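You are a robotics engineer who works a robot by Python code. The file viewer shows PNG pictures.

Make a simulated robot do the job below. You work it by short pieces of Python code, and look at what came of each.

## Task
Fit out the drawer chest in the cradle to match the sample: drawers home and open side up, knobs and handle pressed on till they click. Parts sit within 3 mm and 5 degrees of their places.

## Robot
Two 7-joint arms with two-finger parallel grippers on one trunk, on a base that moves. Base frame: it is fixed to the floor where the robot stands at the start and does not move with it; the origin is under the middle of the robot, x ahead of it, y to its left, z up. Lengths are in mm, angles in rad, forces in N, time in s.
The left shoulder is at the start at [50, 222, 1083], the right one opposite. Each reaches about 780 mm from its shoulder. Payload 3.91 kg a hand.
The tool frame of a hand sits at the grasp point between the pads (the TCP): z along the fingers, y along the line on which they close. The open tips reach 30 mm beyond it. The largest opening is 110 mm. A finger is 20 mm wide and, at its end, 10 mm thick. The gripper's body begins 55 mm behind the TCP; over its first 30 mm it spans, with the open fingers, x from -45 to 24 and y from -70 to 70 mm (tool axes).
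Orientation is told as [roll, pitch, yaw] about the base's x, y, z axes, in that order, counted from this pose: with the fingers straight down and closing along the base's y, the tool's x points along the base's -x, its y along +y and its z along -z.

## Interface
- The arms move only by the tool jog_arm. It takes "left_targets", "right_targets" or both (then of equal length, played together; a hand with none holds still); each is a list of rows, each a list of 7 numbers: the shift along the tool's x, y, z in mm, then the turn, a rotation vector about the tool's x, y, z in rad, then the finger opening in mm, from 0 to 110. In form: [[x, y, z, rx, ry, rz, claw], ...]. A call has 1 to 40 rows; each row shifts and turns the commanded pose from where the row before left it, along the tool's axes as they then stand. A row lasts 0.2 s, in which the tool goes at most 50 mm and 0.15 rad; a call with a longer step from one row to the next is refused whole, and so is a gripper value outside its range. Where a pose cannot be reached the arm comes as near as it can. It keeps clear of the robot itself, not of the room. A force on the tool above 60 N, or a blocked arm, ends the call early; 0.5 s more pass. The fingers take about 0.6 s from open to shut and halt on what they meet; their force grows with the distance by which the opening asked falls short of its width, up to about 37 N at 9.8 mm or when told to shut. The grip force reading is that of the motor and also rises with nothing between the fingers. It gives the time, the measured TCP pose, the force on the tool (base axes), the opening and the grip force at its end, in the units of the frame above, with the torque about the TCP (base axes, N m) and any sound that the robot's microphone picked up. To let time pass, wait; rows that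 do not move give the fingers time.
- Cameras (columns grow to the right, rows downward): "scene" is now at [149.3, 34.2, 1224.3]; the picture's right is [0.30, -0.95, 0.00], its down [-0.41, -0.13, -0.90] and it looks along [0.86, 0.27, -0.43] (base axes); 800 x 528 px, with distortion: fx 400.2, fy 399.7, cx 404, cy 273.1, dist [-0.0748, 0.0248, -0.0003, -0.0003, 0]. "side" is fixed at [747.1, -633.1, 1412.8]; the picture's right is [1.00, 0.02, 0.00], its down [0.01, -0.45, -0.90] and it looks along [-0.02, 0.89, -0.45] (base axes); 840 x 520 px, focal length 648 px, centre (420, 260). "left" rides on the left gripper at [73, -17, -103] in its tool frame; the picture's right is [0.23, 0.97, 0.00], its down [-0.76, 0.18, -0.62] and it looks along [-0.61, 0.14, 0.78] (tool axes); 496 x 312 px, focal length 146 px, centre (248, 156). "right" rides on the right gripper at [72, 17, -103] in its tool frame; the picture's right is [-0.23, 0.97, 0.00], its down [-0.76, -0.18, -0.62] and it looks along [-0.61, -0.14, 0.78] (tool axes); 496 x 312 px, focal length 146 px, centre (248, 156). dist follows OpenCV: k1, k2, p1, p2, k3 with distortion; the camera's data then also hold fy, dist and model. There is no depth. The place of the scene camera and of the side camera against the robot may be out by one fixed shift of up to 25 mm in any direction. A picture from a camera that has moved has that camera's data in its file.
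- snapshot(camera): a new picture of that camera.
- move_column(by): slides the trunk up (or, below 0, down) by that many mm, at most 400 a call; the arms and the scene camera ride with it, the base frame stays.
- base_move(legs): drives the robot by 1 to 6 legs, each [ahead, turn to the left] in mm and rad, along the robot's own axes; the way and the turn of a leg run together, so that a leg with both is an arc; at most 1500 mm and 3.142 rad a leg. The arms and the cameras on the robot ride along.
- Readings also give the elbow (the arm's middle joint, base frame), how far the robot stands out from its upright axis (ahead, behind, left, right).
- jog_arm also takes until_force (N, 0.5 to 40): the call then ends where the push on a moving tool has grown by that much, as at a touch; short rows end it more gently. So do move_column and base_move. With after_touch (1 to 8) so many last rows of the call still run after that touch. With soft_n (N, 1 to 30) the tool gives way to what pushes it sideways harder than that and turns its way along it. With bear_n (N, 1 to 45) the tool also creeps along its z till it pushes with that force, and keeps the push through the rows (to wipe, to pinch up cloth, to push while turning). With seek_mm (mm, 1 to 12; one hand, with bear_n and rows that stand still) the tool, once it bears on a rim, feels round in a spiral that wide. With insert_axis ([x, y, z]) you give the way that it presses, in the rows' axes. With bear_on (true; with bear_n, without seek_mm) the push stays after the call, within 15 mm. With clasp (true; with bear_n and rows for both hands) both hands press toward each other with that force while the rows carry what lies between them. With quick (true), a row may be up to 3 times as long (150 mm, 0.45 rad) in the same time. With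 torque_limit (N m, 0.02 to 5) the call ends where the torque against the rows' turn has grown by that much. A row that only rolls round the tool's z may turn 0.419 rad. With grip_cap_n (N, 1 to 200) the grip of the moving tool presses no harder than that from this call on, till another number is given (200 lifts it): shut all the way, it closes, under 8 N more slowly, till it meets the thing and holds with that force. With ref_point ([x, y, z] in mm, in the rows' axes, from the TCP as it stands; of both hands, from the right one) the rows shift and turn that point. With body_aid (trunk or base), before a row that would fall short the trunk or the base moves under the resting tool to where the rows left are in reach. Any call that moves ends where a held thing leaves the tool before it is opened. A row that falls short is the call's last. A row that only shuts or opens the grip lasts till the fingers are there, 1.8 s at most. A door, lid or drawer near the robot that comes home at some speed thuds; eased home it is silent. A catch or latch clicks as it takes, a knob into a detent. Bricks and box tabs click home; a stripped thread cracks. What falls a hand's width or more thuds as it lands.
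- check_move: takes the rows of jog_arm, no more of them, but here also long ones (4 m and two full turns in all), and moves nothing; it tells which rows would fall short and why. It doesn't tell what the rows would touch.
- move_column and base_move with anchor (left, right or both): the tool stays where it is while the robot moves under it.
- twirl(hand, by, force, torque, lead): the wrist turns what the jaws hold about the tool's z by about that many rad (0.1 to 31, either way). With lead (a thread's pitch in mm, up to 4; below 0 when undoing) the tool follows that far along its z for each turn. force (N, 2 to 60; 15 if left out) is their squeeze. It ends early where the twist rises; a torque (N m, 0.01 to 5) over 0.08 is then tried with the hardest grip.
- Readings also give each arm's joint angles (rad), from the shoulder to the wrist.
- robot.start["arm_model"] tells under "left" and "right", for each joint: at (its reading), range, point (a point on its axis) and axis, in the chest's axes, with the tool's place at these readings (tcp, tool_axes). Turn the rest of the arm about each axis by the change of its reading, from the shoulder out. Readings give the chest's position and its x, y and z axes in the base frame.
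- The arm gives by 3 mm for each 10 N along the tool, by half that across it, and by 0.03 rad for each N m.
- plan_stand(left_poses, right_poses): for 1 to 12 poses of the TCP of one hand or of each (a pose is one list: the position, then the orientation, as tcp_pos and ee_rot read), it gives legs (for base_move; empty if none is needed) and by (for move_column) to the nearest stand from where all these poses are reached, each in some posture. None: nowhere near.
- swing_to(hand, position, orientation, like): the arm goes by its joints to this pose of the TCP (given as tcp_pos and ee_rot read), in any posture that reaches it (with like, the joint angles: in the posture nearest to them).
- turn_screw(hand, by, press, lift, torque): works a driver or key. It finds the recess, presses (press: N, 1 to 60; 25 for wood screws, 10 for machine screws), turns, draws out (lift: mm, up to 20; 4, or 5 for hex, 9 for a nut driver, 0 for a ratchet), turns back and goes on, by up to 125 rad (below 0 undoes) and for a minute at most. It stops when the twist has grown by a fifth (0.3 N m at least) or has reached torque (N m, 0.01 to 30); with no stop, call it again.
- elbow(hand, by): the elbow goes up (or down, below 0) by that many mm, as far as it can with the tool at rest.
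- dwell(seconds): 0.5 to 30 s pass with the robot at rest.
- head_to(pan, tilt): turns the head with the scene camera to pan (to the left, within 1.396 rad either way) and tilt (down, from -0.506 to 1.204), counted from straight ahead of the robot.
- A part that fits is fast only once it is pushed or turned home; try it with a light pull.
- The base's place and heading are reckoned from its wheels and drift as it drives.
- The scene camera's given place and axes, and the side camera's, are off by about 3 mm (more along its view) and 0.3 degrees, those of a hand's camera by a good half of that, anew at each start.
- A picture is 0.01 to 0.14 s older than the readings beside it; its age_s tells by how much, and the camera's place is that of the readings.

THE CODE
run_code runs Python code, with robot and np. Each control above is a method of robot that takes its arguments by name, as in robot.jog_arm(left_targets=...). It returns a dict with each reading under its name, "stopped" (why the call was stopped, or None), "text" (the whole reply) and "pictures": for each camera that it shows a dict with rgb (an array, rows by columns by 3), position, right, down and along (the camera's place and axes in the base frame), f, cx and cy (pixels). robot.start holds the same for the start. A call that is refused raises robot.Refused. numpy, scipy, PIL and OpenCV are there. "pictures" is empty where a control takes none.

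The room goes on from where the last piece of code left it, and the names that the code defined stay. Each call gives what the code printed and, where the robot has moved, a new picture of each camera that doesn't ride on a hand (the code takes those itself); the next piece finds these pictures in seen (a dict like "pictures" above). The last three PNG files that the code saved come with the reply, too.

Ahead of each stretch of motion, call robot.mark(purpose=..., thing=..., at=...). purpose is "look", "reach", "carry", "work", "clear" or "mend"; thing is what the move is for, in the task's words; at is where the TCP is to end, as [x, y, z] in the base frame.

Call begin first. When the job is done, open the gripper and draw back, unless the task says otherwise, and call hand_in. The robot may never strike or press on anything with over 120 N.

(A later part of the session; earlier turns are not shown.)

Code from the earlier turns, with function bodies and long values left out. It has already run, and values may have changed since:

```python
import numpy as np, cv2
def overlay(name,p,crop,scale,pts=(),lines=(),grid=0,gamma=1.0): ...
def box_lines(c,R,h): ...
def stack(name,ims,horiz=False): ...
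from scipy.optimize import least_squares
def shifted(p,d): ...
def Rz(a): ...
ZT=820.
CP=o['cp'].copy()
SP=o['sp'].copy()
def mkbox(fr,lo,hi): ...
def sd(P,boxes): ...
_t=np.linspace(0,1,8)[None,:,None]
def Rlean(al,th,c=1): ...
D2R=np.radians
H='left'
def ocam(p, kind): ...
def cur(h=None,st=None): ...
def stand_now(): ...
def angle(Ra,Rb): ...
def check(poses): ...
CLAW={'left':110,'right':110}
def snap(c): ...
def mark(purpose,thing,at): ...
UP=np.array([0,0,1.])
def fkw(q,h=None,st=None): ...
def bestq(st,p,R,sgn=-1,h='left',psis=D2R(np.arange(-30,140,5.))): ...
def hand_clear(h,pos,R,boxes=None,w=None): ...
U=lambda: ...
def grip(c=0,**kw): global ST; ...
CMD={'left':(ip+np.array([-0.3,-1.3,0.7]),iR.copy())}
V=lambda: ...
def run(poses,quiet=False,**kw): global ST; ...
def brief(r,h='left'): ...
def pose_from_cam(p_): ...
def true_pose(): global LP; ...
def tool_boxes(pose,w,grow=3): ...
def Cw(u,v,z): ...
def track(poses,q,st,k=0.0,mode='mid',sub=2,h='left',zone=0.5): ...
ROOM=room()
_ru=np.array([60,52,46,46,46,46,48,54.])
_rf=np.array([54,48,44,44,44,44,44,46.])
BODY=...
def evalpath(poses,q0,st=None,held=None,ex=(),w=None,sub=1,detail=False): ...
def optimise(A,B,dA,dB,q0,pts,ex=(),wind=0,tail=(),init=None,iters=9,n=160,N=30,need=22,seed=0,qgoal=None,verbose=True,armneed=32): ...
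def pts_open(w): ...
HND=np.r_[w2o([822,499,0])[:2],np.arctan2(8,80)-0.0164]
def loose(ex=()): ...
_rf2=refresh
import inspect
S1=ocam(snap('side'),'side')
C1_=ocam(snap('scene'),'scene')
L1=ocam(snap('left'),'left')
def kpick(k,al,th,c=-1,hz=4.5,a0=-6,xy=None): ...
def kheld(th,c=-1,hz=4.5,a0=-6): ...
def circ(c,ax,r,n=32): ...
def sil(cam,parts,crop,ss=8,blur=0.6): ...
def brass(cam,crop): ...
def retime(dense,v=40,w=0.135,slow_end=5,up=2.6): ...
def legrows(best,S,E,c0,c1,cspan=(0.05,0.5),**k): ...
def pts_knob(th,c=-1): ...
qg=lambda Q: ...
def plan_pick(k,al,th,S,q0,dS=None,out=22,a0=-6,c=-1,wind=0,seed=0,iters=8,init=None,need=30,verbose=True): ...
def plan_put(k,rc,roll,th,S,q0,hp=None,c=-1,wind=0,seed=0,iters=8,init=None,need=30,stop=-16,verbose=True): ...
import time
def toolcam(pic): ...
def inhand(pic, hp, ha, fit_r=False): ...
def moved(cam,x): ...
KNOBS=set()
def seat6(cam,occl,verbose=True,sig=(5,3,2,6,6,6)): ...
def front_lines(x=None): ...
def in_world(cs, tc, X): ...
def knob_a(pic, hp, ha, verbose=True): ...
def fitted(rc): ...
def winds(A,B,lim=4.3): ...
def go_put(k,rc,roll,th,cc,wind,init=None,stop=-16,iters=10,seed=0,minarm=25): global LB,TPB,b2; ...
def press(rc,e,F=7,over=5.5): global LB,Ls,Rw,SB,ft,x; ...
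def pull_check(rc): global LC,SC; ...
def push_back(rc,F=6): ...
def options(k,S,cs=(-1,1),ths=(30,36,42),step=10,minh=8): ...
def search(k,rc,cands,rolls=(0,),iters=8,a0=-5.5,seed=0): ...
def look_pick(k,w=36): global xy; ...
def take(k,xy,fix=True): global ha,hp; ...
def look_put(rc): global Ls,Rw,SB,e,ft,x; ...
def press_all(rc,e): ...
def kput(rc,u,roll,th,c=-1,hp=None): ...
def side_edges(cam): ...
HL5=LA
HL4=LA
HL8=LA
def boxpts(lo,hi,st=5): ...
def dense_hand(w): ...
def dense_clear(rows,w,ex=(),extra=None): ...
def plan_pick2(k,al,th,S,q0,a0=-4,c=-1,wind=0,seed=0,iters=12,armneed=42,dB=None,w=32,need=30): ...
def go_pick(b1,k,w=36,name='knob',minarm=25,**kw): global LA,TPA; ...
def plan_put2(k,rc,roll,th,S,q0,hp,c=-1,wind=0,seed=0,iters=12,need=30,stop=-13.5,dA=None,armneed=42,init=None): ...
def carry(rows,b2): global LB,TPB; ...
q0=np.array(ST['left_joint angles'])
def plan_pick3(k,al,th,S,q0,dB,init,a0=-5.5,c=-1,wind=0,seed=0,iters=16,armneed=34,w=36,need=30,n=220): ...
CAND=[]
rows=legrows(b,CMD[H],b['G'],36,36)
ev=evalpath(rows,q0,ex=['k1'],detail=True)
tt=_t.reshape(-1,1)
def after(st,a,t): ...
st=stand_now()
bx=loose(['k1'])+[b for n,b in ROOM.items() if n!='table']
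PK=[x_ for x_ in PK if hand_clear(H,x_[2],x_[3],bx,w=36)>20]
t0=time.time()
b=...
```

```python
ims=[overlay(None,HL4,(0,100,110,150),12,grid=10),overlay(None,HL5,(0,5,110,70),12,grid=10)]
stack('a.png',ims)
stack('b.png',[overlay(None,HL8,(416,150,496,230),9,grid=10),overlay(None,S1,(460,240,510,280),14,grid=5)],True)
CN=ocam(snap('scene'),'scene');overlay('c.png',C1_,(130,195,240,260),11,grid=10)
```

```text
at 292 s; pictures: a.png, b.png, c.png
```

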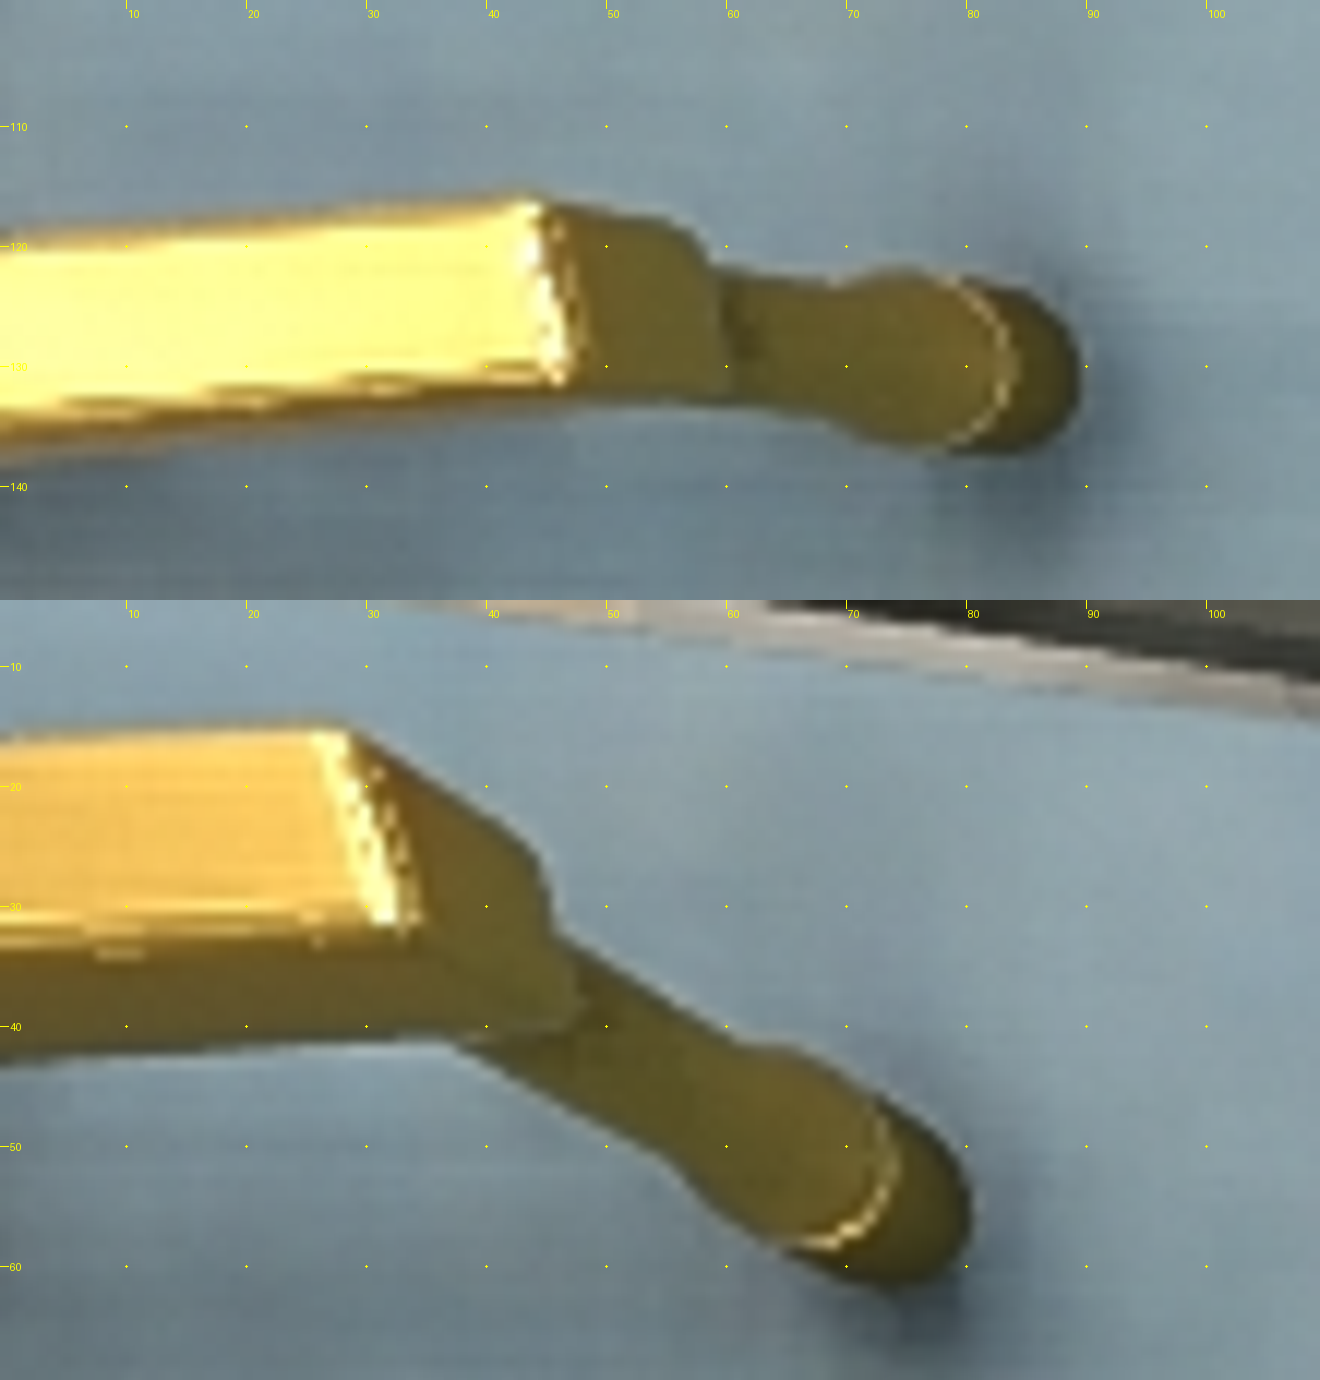

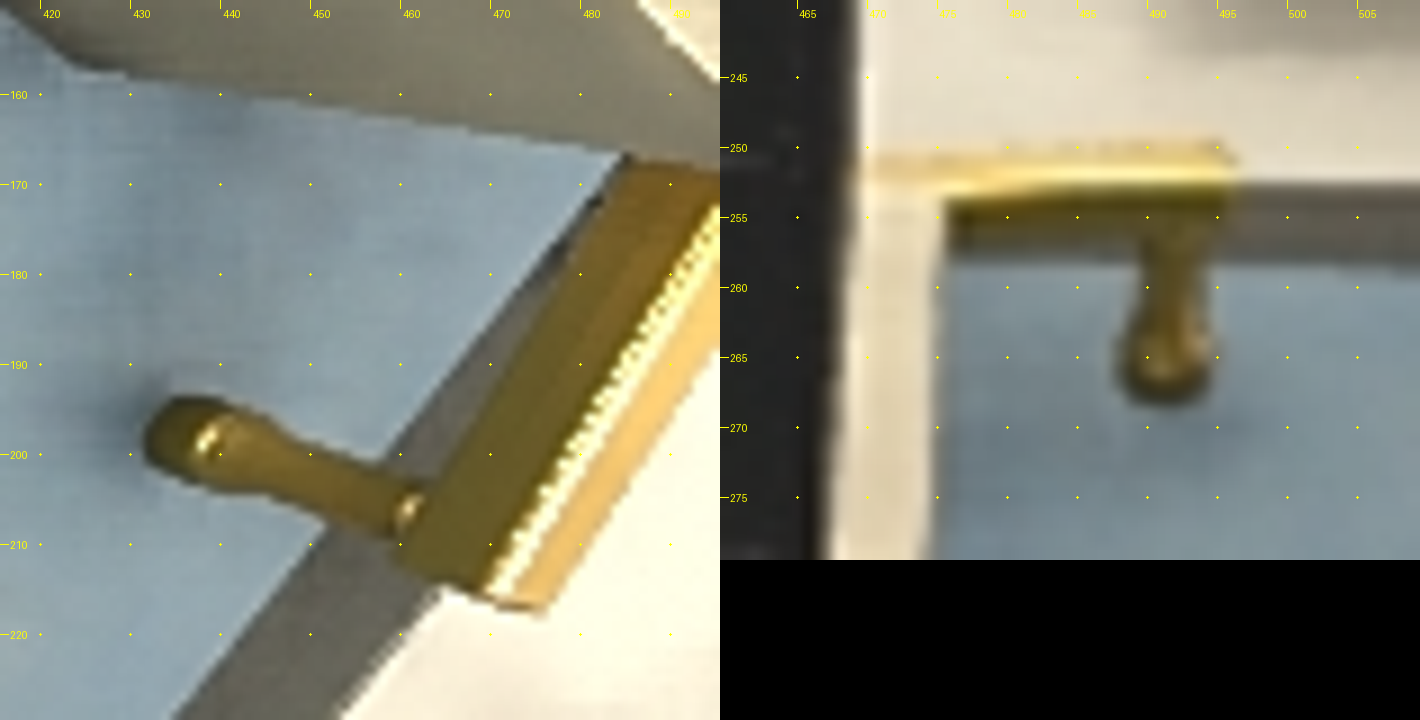

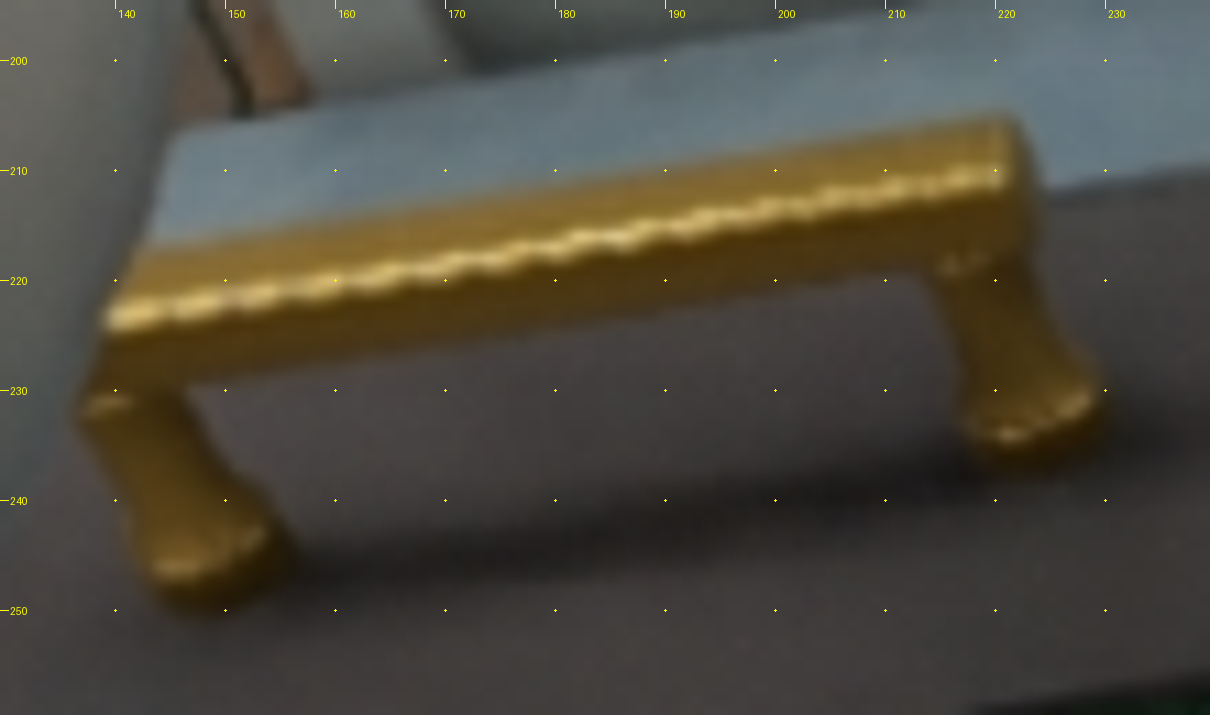

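```python
HS=dict(top=36.,t=10.,w=10.,oh=6.,rf=7.,hf=6.,rp=4.6)
def hparts(c,R,S=None):
    S=S or HS;up=R[:,2];P=[c+np.array([[sx*(40+S['oh']),sy*(S['w']/2-b_),z] for sx in(1,-1) for sy in(1,-1) for z,b_ in((S['top'],1),(S['top']-1,0),(S['top']-S['t']+1,0),(S['top']-S['t'],1))])@R.T]
    for s_ in(1,-1):
        f=c+s_*40*R[:,0];P+=[np.r_[circ(f,up,S['rf']),circ(f+up*S['hf'],up,S['rf']),circ(f+up*(S['hf']+4),up,S['rp'])],np.r_[circ(f,up,S['rp']),circ(f+up*(S['top']-5),up,S['rp'])]]
    return P
def hlines(c,R):
    L=box_lines(c+R[:,2]*(HS['top']-HS['t']/2),R,np.array([40+HS['oh'],HS['w']/2,HS['t']/2]))
    for s_ in(1,-1):
        P=circ(c+s_*40*R[:,0],R[:,2],HS['rf'],12);L+=list(zip(P,np.roll(P,1,0)))
    return L
def hmask(cam,crop,lo=0.1,sp=0.3):
    return np.clip((brass(cam,crop)-lo)/sp,0,1)
VW=[(HL4,np.array([0,108,98,145])),(HL5,np.array([0,12,88,68])),(HL8,np.array([425,170,490,222]))]
MM=[hmask(c,cr,0.05,0.25) for c,cr in VW];keys=['top','t','w','oh','rf','hf','rp']
def unpack(d): return np.r_[HND[0]+d[0],HND[1]+d[1],ZT],Rz(HND[2]+d[2]/100),{k_:HS[k_]+d[3+i] for i,k_ in enumerate(keys)}
def f(y):
    d=y-100;c,R,S=unpack(d);out=[]
    for i,((cm,cr),m) in enumerate(zip(VW,MM)): out.append((sil(shifted(cm,d[10+3*i:13+3*i]),hparts(c,R,S),cr)-m).ravel())
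    return np.concatenate(out+[d[10:]/0.8*1.0])
y=np.full(19,100.)
for stp in(0.01,0.003): y=least_squares(f,y,diff_step=stp,loss='soft_l1',f_scale=0.3).x
hc_,hR,S=unpack(y-100);print(hc_,np.arctan2(hR[1,0],hR[0,0]),{k_:round(v,1) for k_,v in S.items()},(y-100)[10:])
HS=S;stack('a.png',[overlay(None,cm,tuple(cr),9,lines=hlines(hc_,hR)) for cm,cr in VW]);overlay('b.png',S1,(440,240,510,280),14,lines=hlines(hc_,hR))
```

```text
[839.02 486.72 818.88] 0.13483342481773652 {'top': np.float64(38.1), 't': np.float64(11.0), 'w': np.float64(10.7), 'oh': np.float64(7.6), 'rf': np.float64(6.4), 'hf': np.float64(7.3), 'rp': np.float64(4.6)} [-2.96  3.82  2.55  2.1   0.83  6.32 -1.73 -5.55  5.3 ]
at 292 s; pictures: a.png, b.png
```

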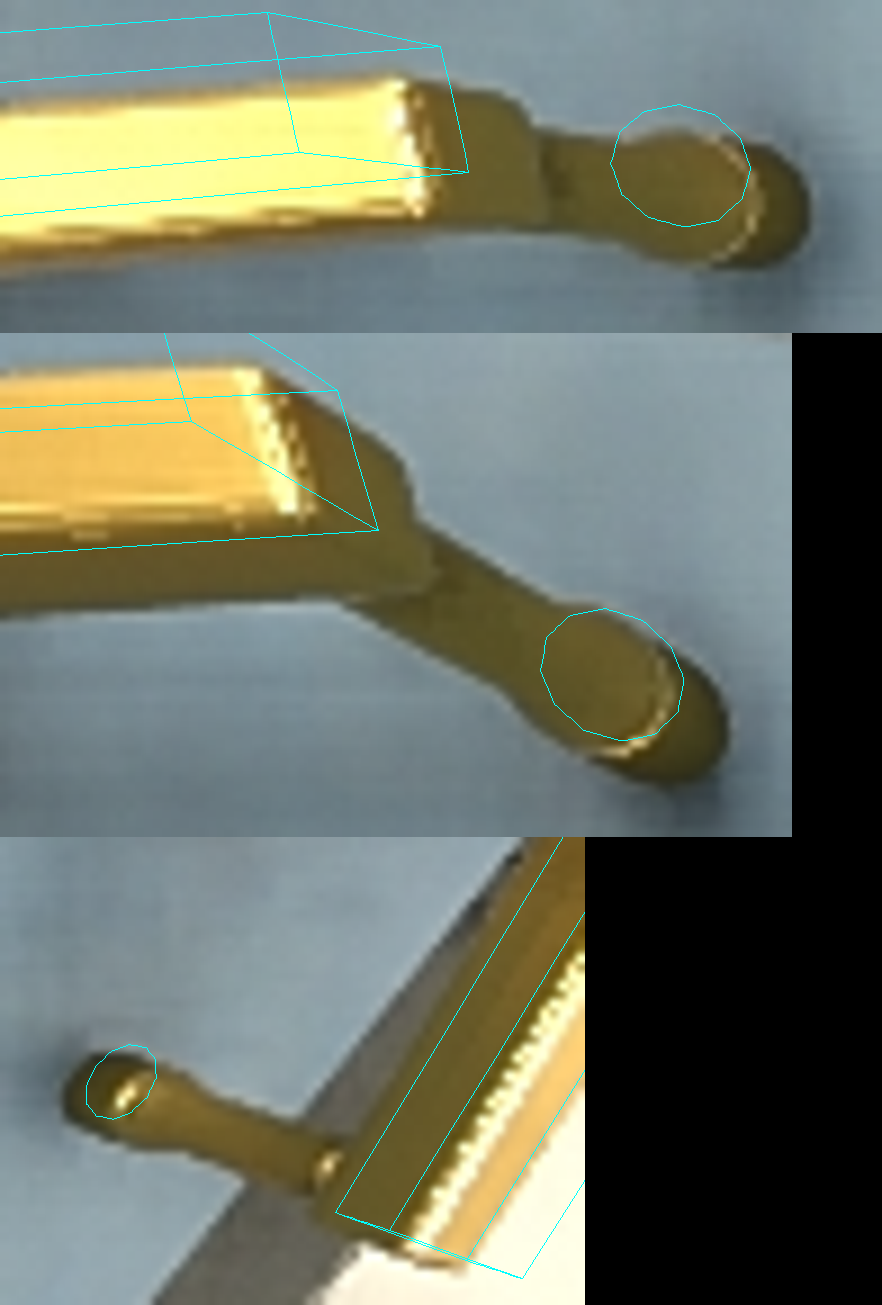

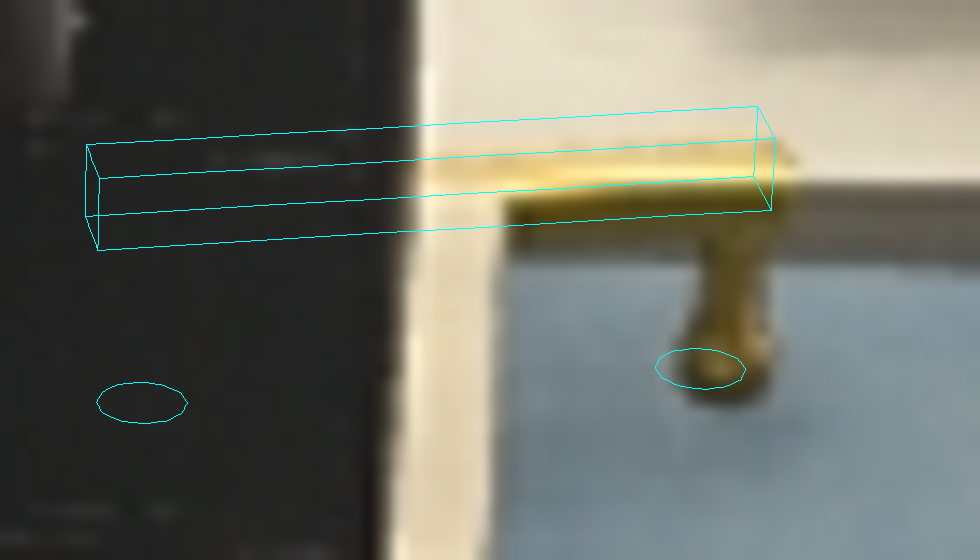

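```python
HS=dict(top=35.,t=10.,w=10.,oh=6.5,rf=6.5,hf=6.5,rp=4.5)
def f(y):
    d=y-100;c,R,S=unpack(d);out=[]
    for i,((cm,cr),m) in enumerate(zip(VW,MM)): out.append((sil(shifted(cm,d[10+3*i:13+3*i]),hparts(c,R,S),cr)-m).ravel())
    return np.concatenate(out+[d[10:]*4.0])
y=np.full(19,100.)
for stp in(0.02,0.008,0.003): y=least_squares(f,y,diff_step=stp).x
hc_,hR,S=unpack(y-100);print(hc_,np.arctan2(hR[1,0],hR[0,0]),{k_:round(float(v),1) for k_,v in S.items()},(y-100)[10:])
HS=S;stack('a.png',[overlay(None,cm,tuple(cr),9,lines=hlines(hc_,hR)) for cm,cr in VW]+[overlay(None,S1,(440,240,510,280),12,lines=hlines(hc_,hR))])
print(SP,[Rz(SP[3]).T@(hc_+s_*40*hR[:,0]-SP[:3]) for s_ in(1,0,-1)])
```

```text
[842.58 482.23 818.88] 0.14148421752491633 {'top': 36.6, 't': 10.4, 'w': 10.6, 'oh': 7.3, 'rf': 6.4, 'hf': 6.4, 'rp': 4.5} [-0.45 -0.34  0.34  0.14 -0.1  -0.1   0.27 -0.08 -0.17]
[ 741.19  339.54 1026.     -0.09] [array([ 126.87,  160.58, -207.12]), array([  87.95,  151.35, -207.12]), array([  49.03,  142.12, -207.12])]
at 292 s; pictures: a.png
```

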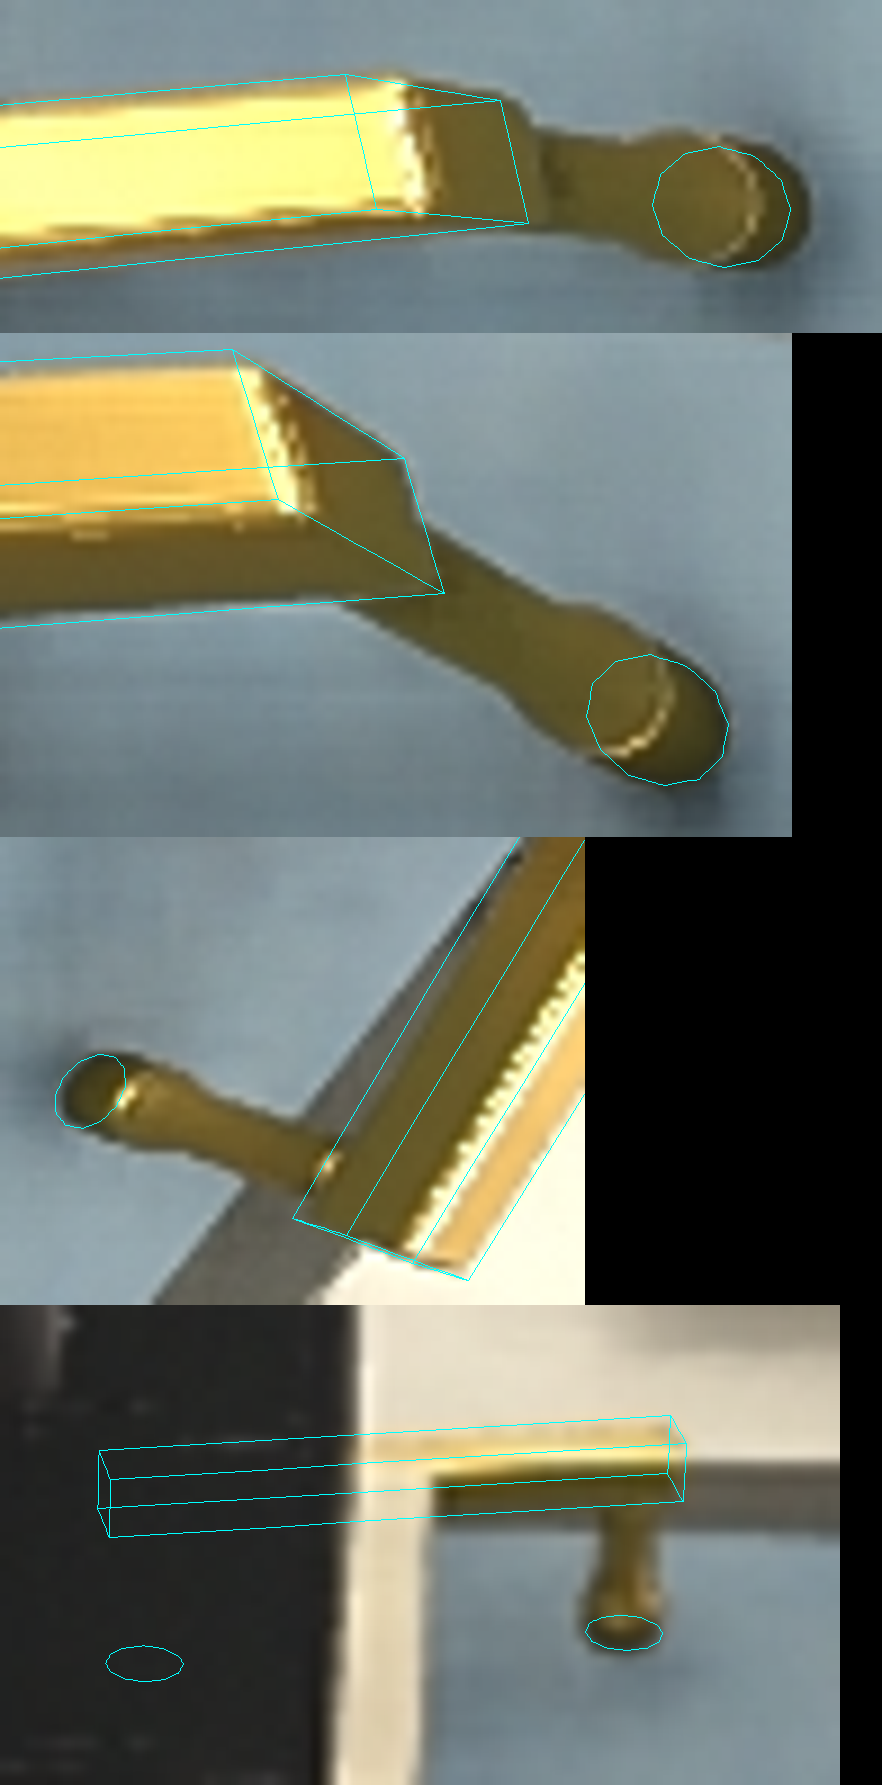

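```python
HND=np.array([843.,483.,0.13]);HS.update(top=35.5,t=10.,w=10.,oh=7.)
_stand=stand_now if '_stand' not in globals() else _stand
VIRT=None
def stand_now(): return VIRT if VIRT is not None else _stand()
def hpick(th,c,d=20,xy=None):
    h_=HND if xy is None else xy;R=Rlean(h_[2],th,c);return np.r_[h_[:2],ZT+30.5]-d*R[:,2],R
def hput(th,c,dz=0,d=20,side=1):
    R=Rlean(CP[3]+side*np.pi/2,th,c);return Cw(40,0,30.5+dz)-d*R[:,2],R
st0=_stand();S0=(CMD[H][0]-U()*45,CMD[H][1]);qS=track([(CMD[H][0]-U()*d,CMD[H][1],0) for d in(15,30,45)],q0,st0)[-1][0]
def ride(P,a,b):
    M=Rz(b[2]-a[2]);return np.r_[b[:2],0]+M@(P[0]-np.r_[a[:2],0]),M@P[1]
def plan_free(A,G,dA,dB,q0,pts,ex,back=28,tail=None,**k):
    dA=dA/np.linalg.norm(dA);dB=dB/np.linalg.norm(dB);B=(G[0]+dB*back,G[1]);kw=dict(need=30,iters=11,armneed=40,qgoal=qg);kw.update(k)
    b=optimise(A,B,dA,dB,q0,pts,ex,tail=tail or [G],**kw);b['G']=G;b['S']=A;return b
OUT=[]
for a_ in(-100,-150):
    VIRT=after(st0,a_,0);A=ride(S0,st0,VIRT);print('--- back',a_,np.round(VIRT,2),A[0])
    for c in(-1,1): print('   handle c',c,[None if b is None else (round(b[0],2),b[1].round(1).tolist()) for b in(bestq(VIRT,*hpick(D2R(26),c)),bestq(VIRT,*hput(D2R(26),c)))])
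    for thd,ald in((44,45),(42,25),(38,10),(36,-15),(32,-40)):
        th=D2R(thd);al=D2R(ald);a=np.array([np.cos(al),np.sin(al),0]);print(thd,ald,end=' ')
        b=plan_free(A,kpick('k1',al,th,-1,a0=-5.5),-U()+V(),UP+0.4*a,qS,pts_open(36),['k1']);OUT.append((b['cost'],a_,thd,ald,b))
VIRT=None
```

```text
--- back -100 [ 240.16  389.14   -1.15 1223.  ] [627.08 -28.47 974.62]
   handle c -1 [(np.float64(1.08), [0.9, 1.7, -1.8, 1.2, 2.3, -1.2, 0.4]), (np.float64(0.45), [2.0, 0.7, -2.3, 1.0, 2.2, -0.9, 2.8])]
   handle c 1 [(np.float64(0.73), [-0.8, 1.2, 0.6, 1.2, 1.7, -1.6, -2.5]), (np.float64(1.63), [1.7, 0.8, -1.7, 1.0, 1.8, -1.1, -0.2])]
44 45 cost 93 T 30 margin 0.02 arm 43 hand slack 2 err 2.8 |q6| 0.84 [1.55, 2.51, -2.55, 2.06, 2.03, -0.9, 0.98]
42 25 cost 65 T 41 margin 0.16 arm 40 hand slack 2 err 0.1 |q6| 0.58 [0.99, 1.96, -2.34, 2.08, 2.45, -0.58, 0.58]
38 10 cost 60 T 35 margin 0.16 arm 32 hand slack 2 err 0.0 |q6| 0.63 [0.95, 1.92, -2.22, 2.15, 2.07, -0.63, 0.82]
36 -15 cost 78 T 27 margin 0.24 arm 3 hand slack 1 err 0.0 |q6| 0.86 [1.07, 1.84, -2.2, 2.21, 1.68, -0.86, 0.94]
32 -40 cost 58 T 24 margin 0.14 arm 36 hand slack 2 err 0.0 |q6| 1.06 [1.29, 1.75, -2.36, 2.32, 1.34, -1.06, 0.97]
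--- back -150 [ 219.69  434.75   -1.15 1223.  ] [606.61  17.15 974.62]
   handle c -1 [(np.float64(1.13), [-0.6, 1.5, -0.1, 1.1, 2.2, -1.3, 0.5]), (np.float64(0.55), [1.8, 0.4, -2.2, 0.5, 2.3, -1.1, 2.6])]
   handle c 1 [(np.float64(0.99), [-0.6, 1.3, 0.2, 1.1, 1.8, -1.5, -2.5]), (np.float64(0.55), [1.8, 0.4, -2.2, 0.5, 2.3, -1.1, -0.6])]
44 45 cost 73 T 36 margin 0.12 arm 42 hand slack 2 err 0.0 |q6| 0.31 [1.14, 2.0, -2.45, 2.08, 2.73, -0.5, 0.59]
42 25 cost 37 T 37 margin 0.24 arm 41 hand slack 2 err 0.0 |q6| 0.58 [0.91, 1.87, -2.16, 2.07, 2.46, -0.58, 0.72]
38 10 cost 40 T 31 margin 0.24 arm 32 hand slack 1 err 0.0 |q6| 0.71 [1.04, 1.85, -2.15, 2.12, 2.04, -0.71, 0.97]
36 -15 cost 70 T 24 margin 0.25 arm 4 hand slack 2 err 0.0 |q6| 0.95 [1.2, 1.74, -2.19, 2.15, 1.75, -0.95, 1.0]
32 -40 cost 38 T 24 margin 0.23 arm 37 hand slack 2 err 0.0 |q6| 1.10 [1.26, 1.62, -2.2, 2.24, 1.49, -1.1, 0.98]
at 292 s; pictures: none, as the robot has not moved
```

```python
def pts_handle(th,c=-1,d=20):
    p,R=hpick(th,c,d);P=np.array([[x_,y_,z_] for x_ in(-47,-25,0,25,47) for y_ in(-6,6) for z_ in((0,35) if abs(x_)>40 else (25,35))],float)
    return np.r_[pts_open(10),(np.r_[HND[:2],ZT]+P@Rz(HND[2]).T-p)@R]
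def chain(a_,thd,ald,roll,hth,seed=0):
    global VIRT
    VIRT=after(st0,a_,0);A=ride(S0,st0,VIRT);th=D2R(thd);al=D2R(ald);a=np.array([np.cos(al),np.sin(al),0]);print('---',a_,thd,ald,roll,hth)
    G=kpick('k1',al,th,-1,a0=-5.5);b1=plan_free(A,G,-U()+V(),UP+0.3*a,qS,pts_open(36),['k1'],seed=seed)
    b2=plan_put2('k1',(0,2),D2R(roll),th,G,b1['qend'],kheld(th,a0=-5.5)[0],dA=UP+0.2*a,iters=11,armneed=40,seed=seed)
    P=kput((0,2),-20,D2R(roll),th);Hh=hpick(D2R(hth),-1)
    b3=plan_free(P,Hh,-U(),UP,b2['q'],pts_open(34),['k1','handle'],seed=seed,init=(np.array([700,100,1100.]),np.array([950,400,1150.])))
    A4=(Hh[0]+25*UP,Hh[1]);E=hput(D2R(hth),-1,18)
    b4=plan_free(A4,E,UP,UP,b3['q'],pts_handle(D2R(hth)),['k1','handle'],back=12,tail=[E,hput(D2R(hth),-1,-4)],seed=seed,init=(np.array([950,450,1100.]),np.array([850,100,1150.])))
    VIRT=None;return b1,b2,b3,b4
CH={}
for args in((-130,30,-45,-25,32),(-150,30,-45,-30,36),(-150,33,-50,-30,40)): CH[args]=chain(*args)
```

```text
--- -130 30 -45 -25 32
cost 51 T 23 margin 0.15 arm 44 hand slack 2 err 0.0 |q6| 1.11 [1.34, 1.66, -2.34, 2.31, 1.34, -1.11, 0.99]
cost 28 T 28 margin 0.14 arm 41 hand slack 1 err 0.0 |q6| 1.17 [1.51, 0.13, -2.0, 0.79, 0.7, -1.34, 2.34]
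cost 32 T 32 margin 0.28 arm 66 hand slack 0 err 0.0 |q6| 1.39 [1.25, 1.52, -2.15, 0.94, 2.44, -1.39, 0.36]
cost 35 T 29 margin 0.28 arm 66 hand slack 2 err 0.0 |q6| 0.87 [1.87, 0.65, -2.19, 0.92, 2.26, -0.87, 2.71]
--- -150 30 -45 -30 36
cost 42 T 23 margin 0.19 arm 46 hand slack 2 err 0.0 |q6| 1.12 [1.36, 1.61, -2.31, 2.28, 1.4, -1.12, 0.98]
cost 27 T 27 margin 0.18 arm 44 hand slack 2 err 0.0 |q6| 1.16 [1.49, 0.07, -2.03, 0.64, 0.7, -1.23, 2.38]
cost 34 T 33 margin 0.28 arm 66 hand slack 1 err 0.0 |q6| 1.33 [0.98, 1.4, -1.88, 0.73, 2.49, -1.53, 0.32]
cost 34 T 27 margin 0.29 arm 66 hand slack 1 err 0.0 |q6| 0.92 [1.69, 0.66, -1.82, 0.82, 2.01, -0.92, 2.71]
--- -150 33 -50 -30 40
cost 37 T 23 margin 0.22 arm 42 hand slack 2 err 0.0 |q6| 1.17 [1.32, 1.54, -2.26, 2.25, 1.45, -1.17, 0.93]
cost 27 T 27 margin 0.21 arm 44 hand slack 1 err 0.0 |q6| 1.21 [1.51, 0.11, -2.02, 0.71, 0.73, -1.21, 2.37]
cost 38 T 34 margin 0.28 arm 61 hand slack -0 err 0.0 |q6| 1.31 [0.86, 1.3, -1.78, 0.54, 2.52, -1.67, 0.26]
cost 36 T 29 margin 0.25 arm 66 hand slack 2 err 0.0 |q6| 0.84 [1.67, 0.72, -1.79, 0.9, 1.99, -0.84, 2.72]
at 292 s; pictures: none, as the robot has not moved
```

```python
VIRT=None;p,R=CMD[H]
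mark('clear','knob',p-38*U());grip(36);run([(p-U()*d,R,36) for d in(12,28,38)])
Lb=ocam(snap('left'),'left');Cb=ocam(snap('scene'),'scene');TPb=pose_from_cam(snap('left'))
_,xb=seat6(Lb,tool_boxes(cur(),36,grow=2))
stA=_stand();mark('reach','knob',ride(CMD[H],stA,after(stA,-145,0))[0])
r=robot.base_move(legs=[[-145,0]]);ST=r;brief(r);print(r['robot x, y, heading'],r['stopped'],_stand())
stB=_stand();pred=ride(CMD[H],stA,stB);print('ridden cmd',pred[0],'reading',cur()[0],angle(pred[1],cur()[1]))
La=ocam(snap('left'),'left');Ca=ocam(snap('scene'),'scene')
overlay('a.png',La,(0,0,496,312),2.8,lines=front_lines());overlay('b.png',Ca,(100,100,700,450),2.4,lines=front_lines()+box_lines(*ROOM['sbase']))
```

```text
t 292.9 | tcp_pos [713.2, -122.3, 975.5] | force [-1.0, -0.4, -0.2] | grip_width 35.2 | joint angles [1.602, 0.267, -2.187, 1.417, 0.827, -1.676, 2.525] | elbow [681.8, 103.6, 1223.5]
   >>  {'left_mean force': [-0.47, 0.07, -0.19]}
t 293.9 | tcp_pos [675.2, -119.3, 975.4] | force [-0.1, 0.6, 0.6] | grip_width 35.2 | joint angles [1.581, 0.208, -2.149, 1.445, 0.845, -1.761, 2.567] | elbow [665.2, 93.0, 1215.2]
   reading-cmd [0.2 0.8 0.8] 0.007
seated by [-3.87 -0.22 -2.2   0.18  1.43  1.02] drawer dv [-0.  -0.3  0.2  0.  -0.7  0.1  0.7  0.6 -0.5] grow 0.29 n 134 rms 0.19
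t 295.1 | tcp_pos [612.7, 18.9, 976.3] | force [0.0, 0.4, -0.2] | grip_width 35.2 | joint angles [1.581, 0.208, -2.149, 1.445, 0.845, -1.759, 2.569] | elbow [605.6, 229.7, 1216.8]
[223.6, 434.6, -1.149] None (219.7, 438.0, np.float64(-1.1495564717841162), 1223.8)
ridden cmd [613.42  19.9  974.62] reading [612.7  18.9 976.3] 0.007388219967750416
at 295 s; pictures: scene, side, a.png, b.png
```

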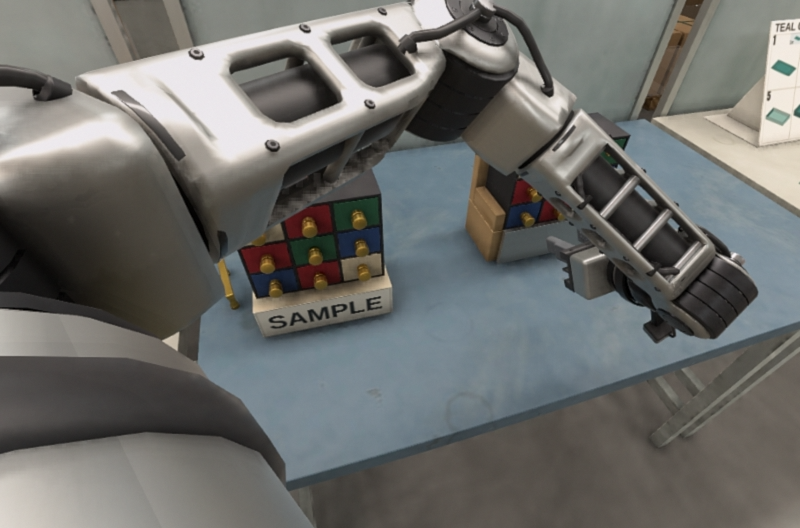

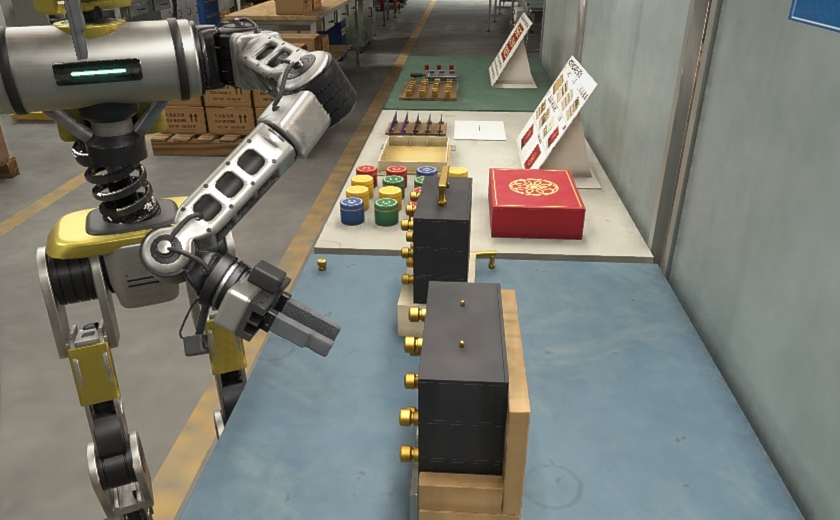

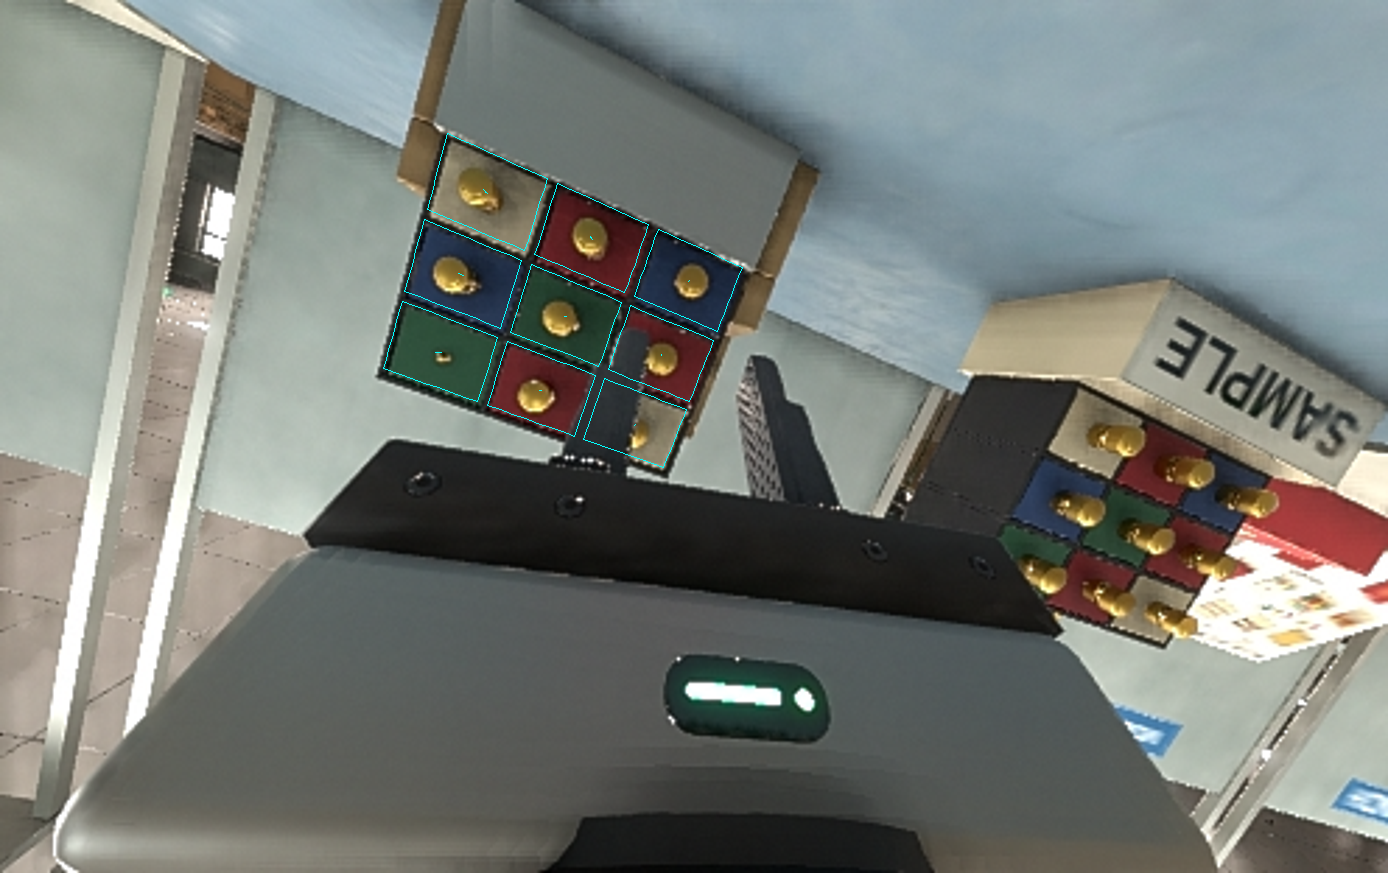

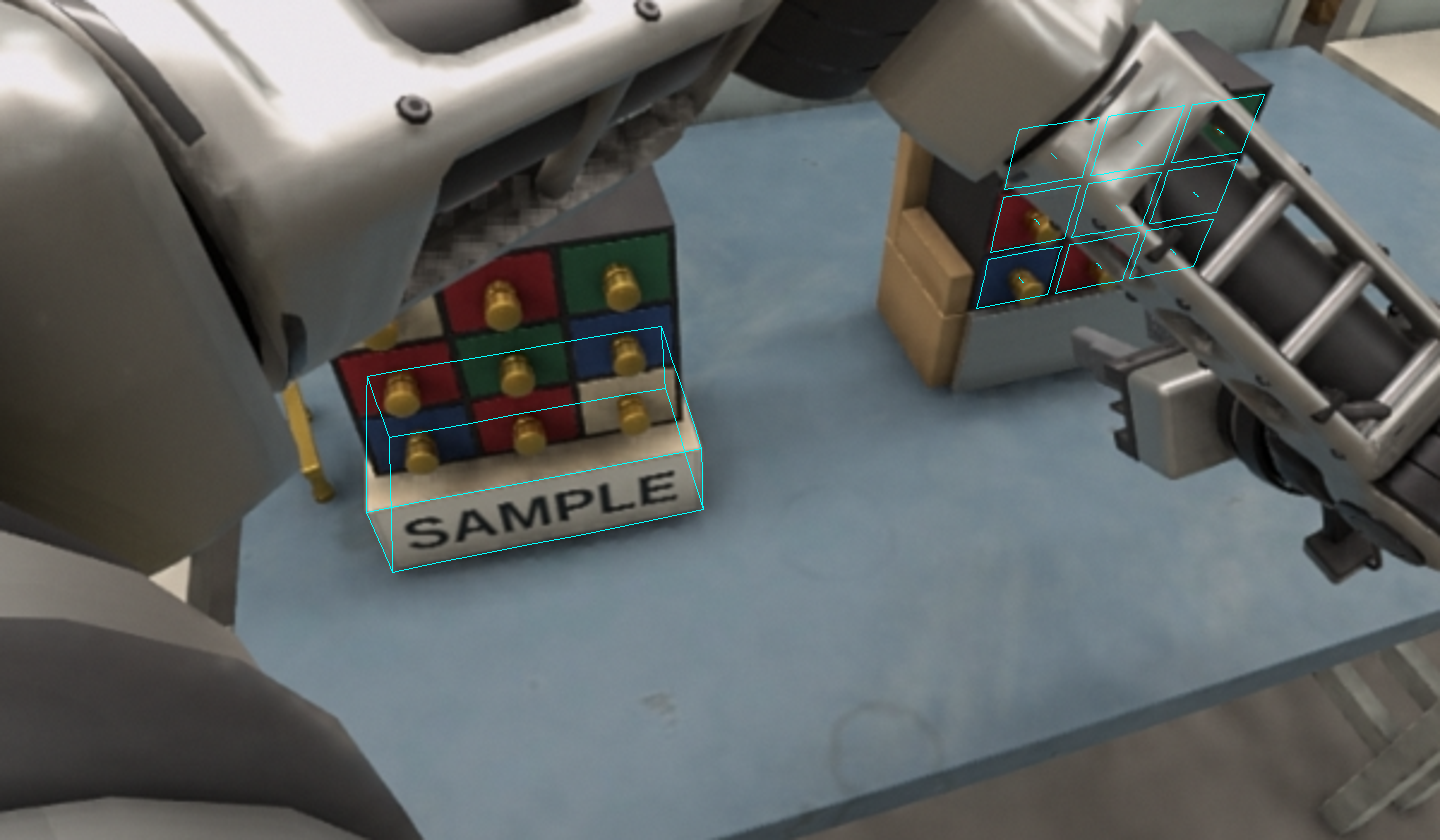

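```python
sn=robot.snapshot(camera='left');print([k_ for k_ in sn if 'chest' in k_ or 'tcp' in k_ or 'robot' in k_], sn.get('chest position'),sn.get('left_tcp_pos'))
tp=true_pose();La=ocam(LP,'left');print('cam pose',tp[0],'pred',pred[0])
_,xa=seat6(La,tool_boxes(tp,36,grow=2),sig=(6,6,2,4,4,6))
# the sample's front in the scene camera, before and after the step
def seat_sample(cam):
    global CP,KNOBS
    keep=CP.copy(),KNOBS;CP=SP.copy();KNOBS={(r,c) for r in range(3) for c in range(3)}
    try: o=seat6(cam,[],sig=(6,6,0.5,0.5,0.5,0.5))
    finally: CP,KNOBS=keep
    return o
seat_sample(C1_);seat_sample(Cb);seat_sample(ocam(snap('scene'),'scene'))
for nm,cm in(('L1',L1),('La',La)): pass
Ca=ocam(snap('scene'),'scene');overlay('a.png',Ca,(205,240,275,325),10,lines=hlines(np.r_[HND[:2],ZT],Rz(HND[2])),grid=10)
```

```text
[] None None
cam pose [612.22  18.5  976.79] pred [613.42  19.9  974.62]
seated by [-2.74 -1.22 -1.73  0.82  1.57 -0.59] drawer dv [-0.2 -0.   0.3 -0.1 -0.4  0.   0.4  0.5 -0.3] grow 0.32 n 216 rms 0.21
seated by [-0.87 -0.85 -0.73 -0.17 -0.04  0.1 ] drawer dv [ 0.1 -0.1 -0.4  0.3  0.  -0.2  0.6  0.1 -0.3] grow 0.35 n 189 rms 0.25
seated by [-1.26 -0.85 -0.21 -0.07  0.02 -0.01] drawer dv [ 0.  -0.7 -0.2  0.   0.2 -0.1  0.6  0.3 -0.2] grow 0.37 n 122 rms 0.20
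seated by [-1.03 -0.25 -0.28 -0.01  0.06 -0.  ] drawer dv [ 0.2 -0.1 -0.2  0.3  0.  -0.1  0.2 -0.1 -0.2] grow 0.54 n 201 rms 0.21
at 295 s; pictures: a.png
```

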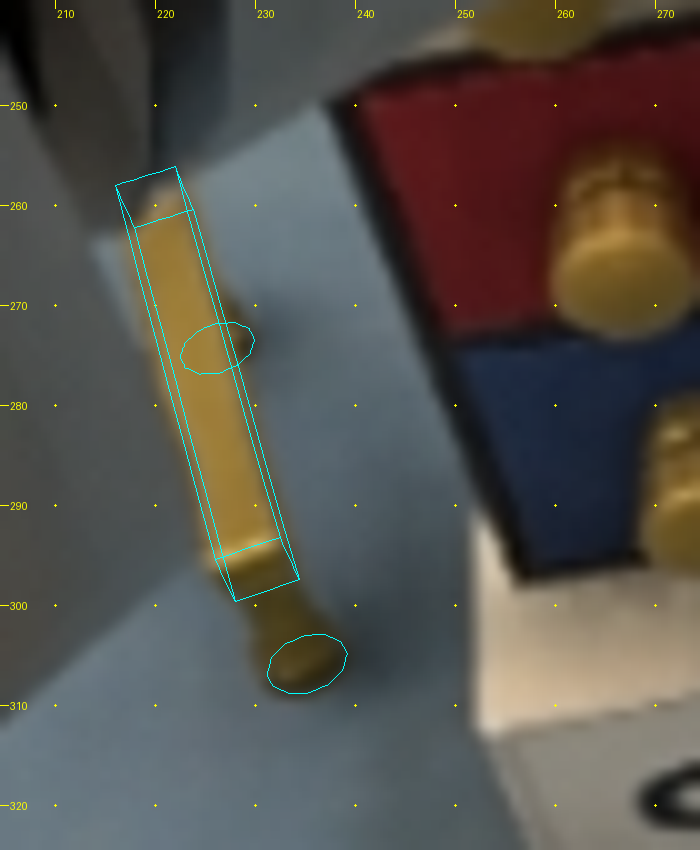

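```python
HND=np.array([843.,483.5,0.112]);CMD[H]=((tp[0]+cur()[0]+pred[0])/3,pred[1]);CLAW[H]=36;print(CMD[H][0])
q0=np.array(ST['left_joint angles']);CAND=[]
for thd,ald in((32,-47),(34,-55),(30,-40)):
  for seed in(0,1):
    th=D2R(thd);al=D2R(ald);a=np.array([np.cos(al),np.sin(al),0]);print(thd,ald,end=' ')
    b=plan_free(CMD[H],kpick('k1',al,th,-1,a0=-5.5),-0.3*U()+V(),UP+0.3*a,q0,pts_open(36),['k1'],seed=seed,iters=13);CAND.append((b['cost'],thd,ald,b))
CAND.sort(key=lambda a:a[0]);_,thd,ald,b1=CAND[0];th=D2R(thd);cc=-1;k='k1';rc=(0,2)
rows=legrows(b1,CMD[H],b1['G'],36,36,v=38,slow_end=5.5);ev=evalpath(rows,q0,ex=['k1'],detail=True);print(thd,ald,dense_clear(rows,36,['k1']));print([r_[0].round().tolist() for r_ in rows[::2]]);check(rows)
```

```text
[612.78  19.1  975.9 ]
32 -47 cost 36 T 23 margin 0.21 arm 44 hand slack 2 err 0.0 |q6| 1.14 [1.34, 1.56, -2.28, 2.25, 1.45, -1.14, 0.96]
32 -47 cost 36 T 23 margin 0.21 arm 44 hand slack 2 err 0.0 |q6| 1.14 [1.35, 1.56, -2.29, 2.25, 1.45, -1.14, 0.96]
34 -55 cost 35 T 24 margin 0.22 arm 44 hand slack 2 err 0.0 |q6| 1.19 [1.34, 1.48, -2.29, 2.24, 1.45, -1.19, 0.91]
34 -55 cost 35 T 24 margin 0.22 arm 44 hand slack 2 err 0.0 |q6| 1.20 [1.32, 1.48, -2.26, 2.24, 1.45, -1.2, 0.91]
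30 -40 cost 39 T 23 margin 0.20 arm 41 hand slack 2 err 0.0 |q6| 1.09 [1.35, 1.63, -2.3, 2.26, 1.44, -1.09, 1.01]
30 -40 cost 39 T 22 margin 0.20 arm 41 hand slack 2 err 0.0 |q6| 1.09 [1.36, 1.63, -2.31, 2.26, 1.44, -1.09, 1.01]
rows 19 err 0.0 margin 0.23 (j6) arm 44 hand 56 dq 0.19 q [1.32, 1.48, -2.26, 2.24, 1.45, -1.2, 0.91]
   arm  [84, 88, 94, 99, 105, 110, 117, 117, 109, 104, 93, 78, 65, 54, 48, 48, 50, 46, 44]
   hand [94, 107, 126, 145, 150, 141, 132, 125, 113, 102, 91, 78, 64, 57, 56, 61, 68, 70, 72]
34 -55 [60, 60, 60, 60, 60, 60, 60, 60, 60, 60, 60, 60, 60, 55, 49, 48, 49, 46, 45]
[[609.0, 31.0, 976.0], [587.0, 76.0, 972.0], [569.0, 120.0, 963.0], [562.0, 166.0, 948.0], [563.0, 220.0, 930.0], [572.0, 284.0, 909.0], [580.0, 357.0, 893.0], [574.0, 428.0, 887.0], [559.0, 465.0, 874.0], [555.0, 470.0, 854.0]]
check: every row is in reach
at 295 s; pictures: scene, side
```

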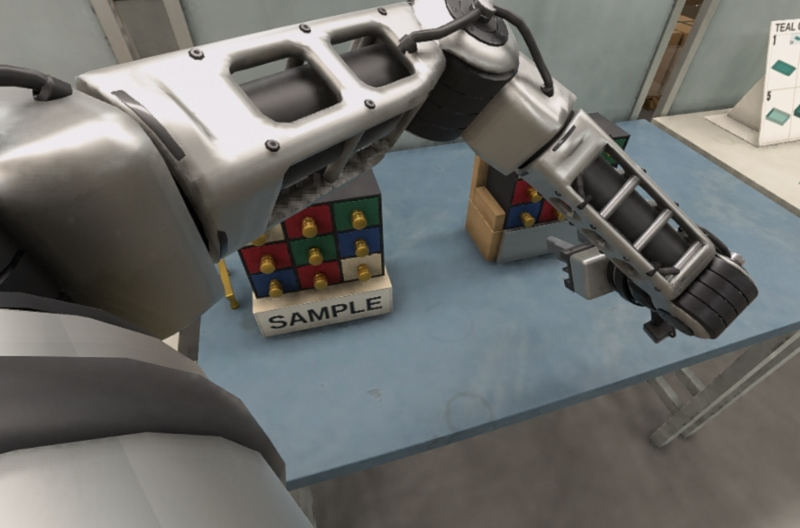

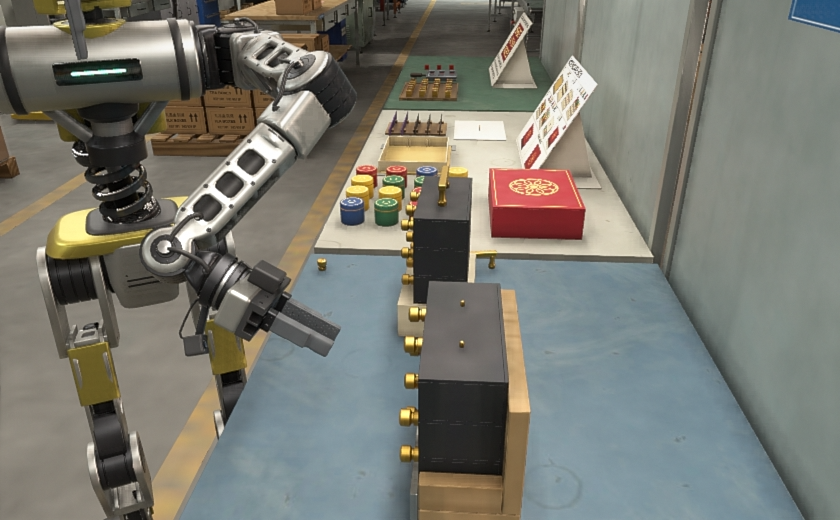

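```python
mark('reach','knob',b1['G'][0]);r=run(rows);TPA=true_pose();LA=ocam(LP,'left');print('   cam pose - cmd',TPA[0]-CMD[H][0]);look_pick(k)
```

```text
t 299.4 | tcp_pos [558.9, 468.2, 851.3] | force [-0.1, -0.4, -0.7] | grip_width 35.2 | joint angles [1.223, 1.489, -2.168, 2.227, 1.44, -1.208, 0.888] | elbow [727.0, 570.5, 1201.8]
   reading-cmd [ 3.6 -1.9 -2.5] 0.007
   cam pose - cmd [ 3.59 -2.82 -1.69]
knob seen at [548.84 479.85] was [548.8 479.3] in tool [-5.22 -1.09 36.57] nominal [-10.2    0.    35.29]
at 299 s; pictures: scene, side, a.png
```

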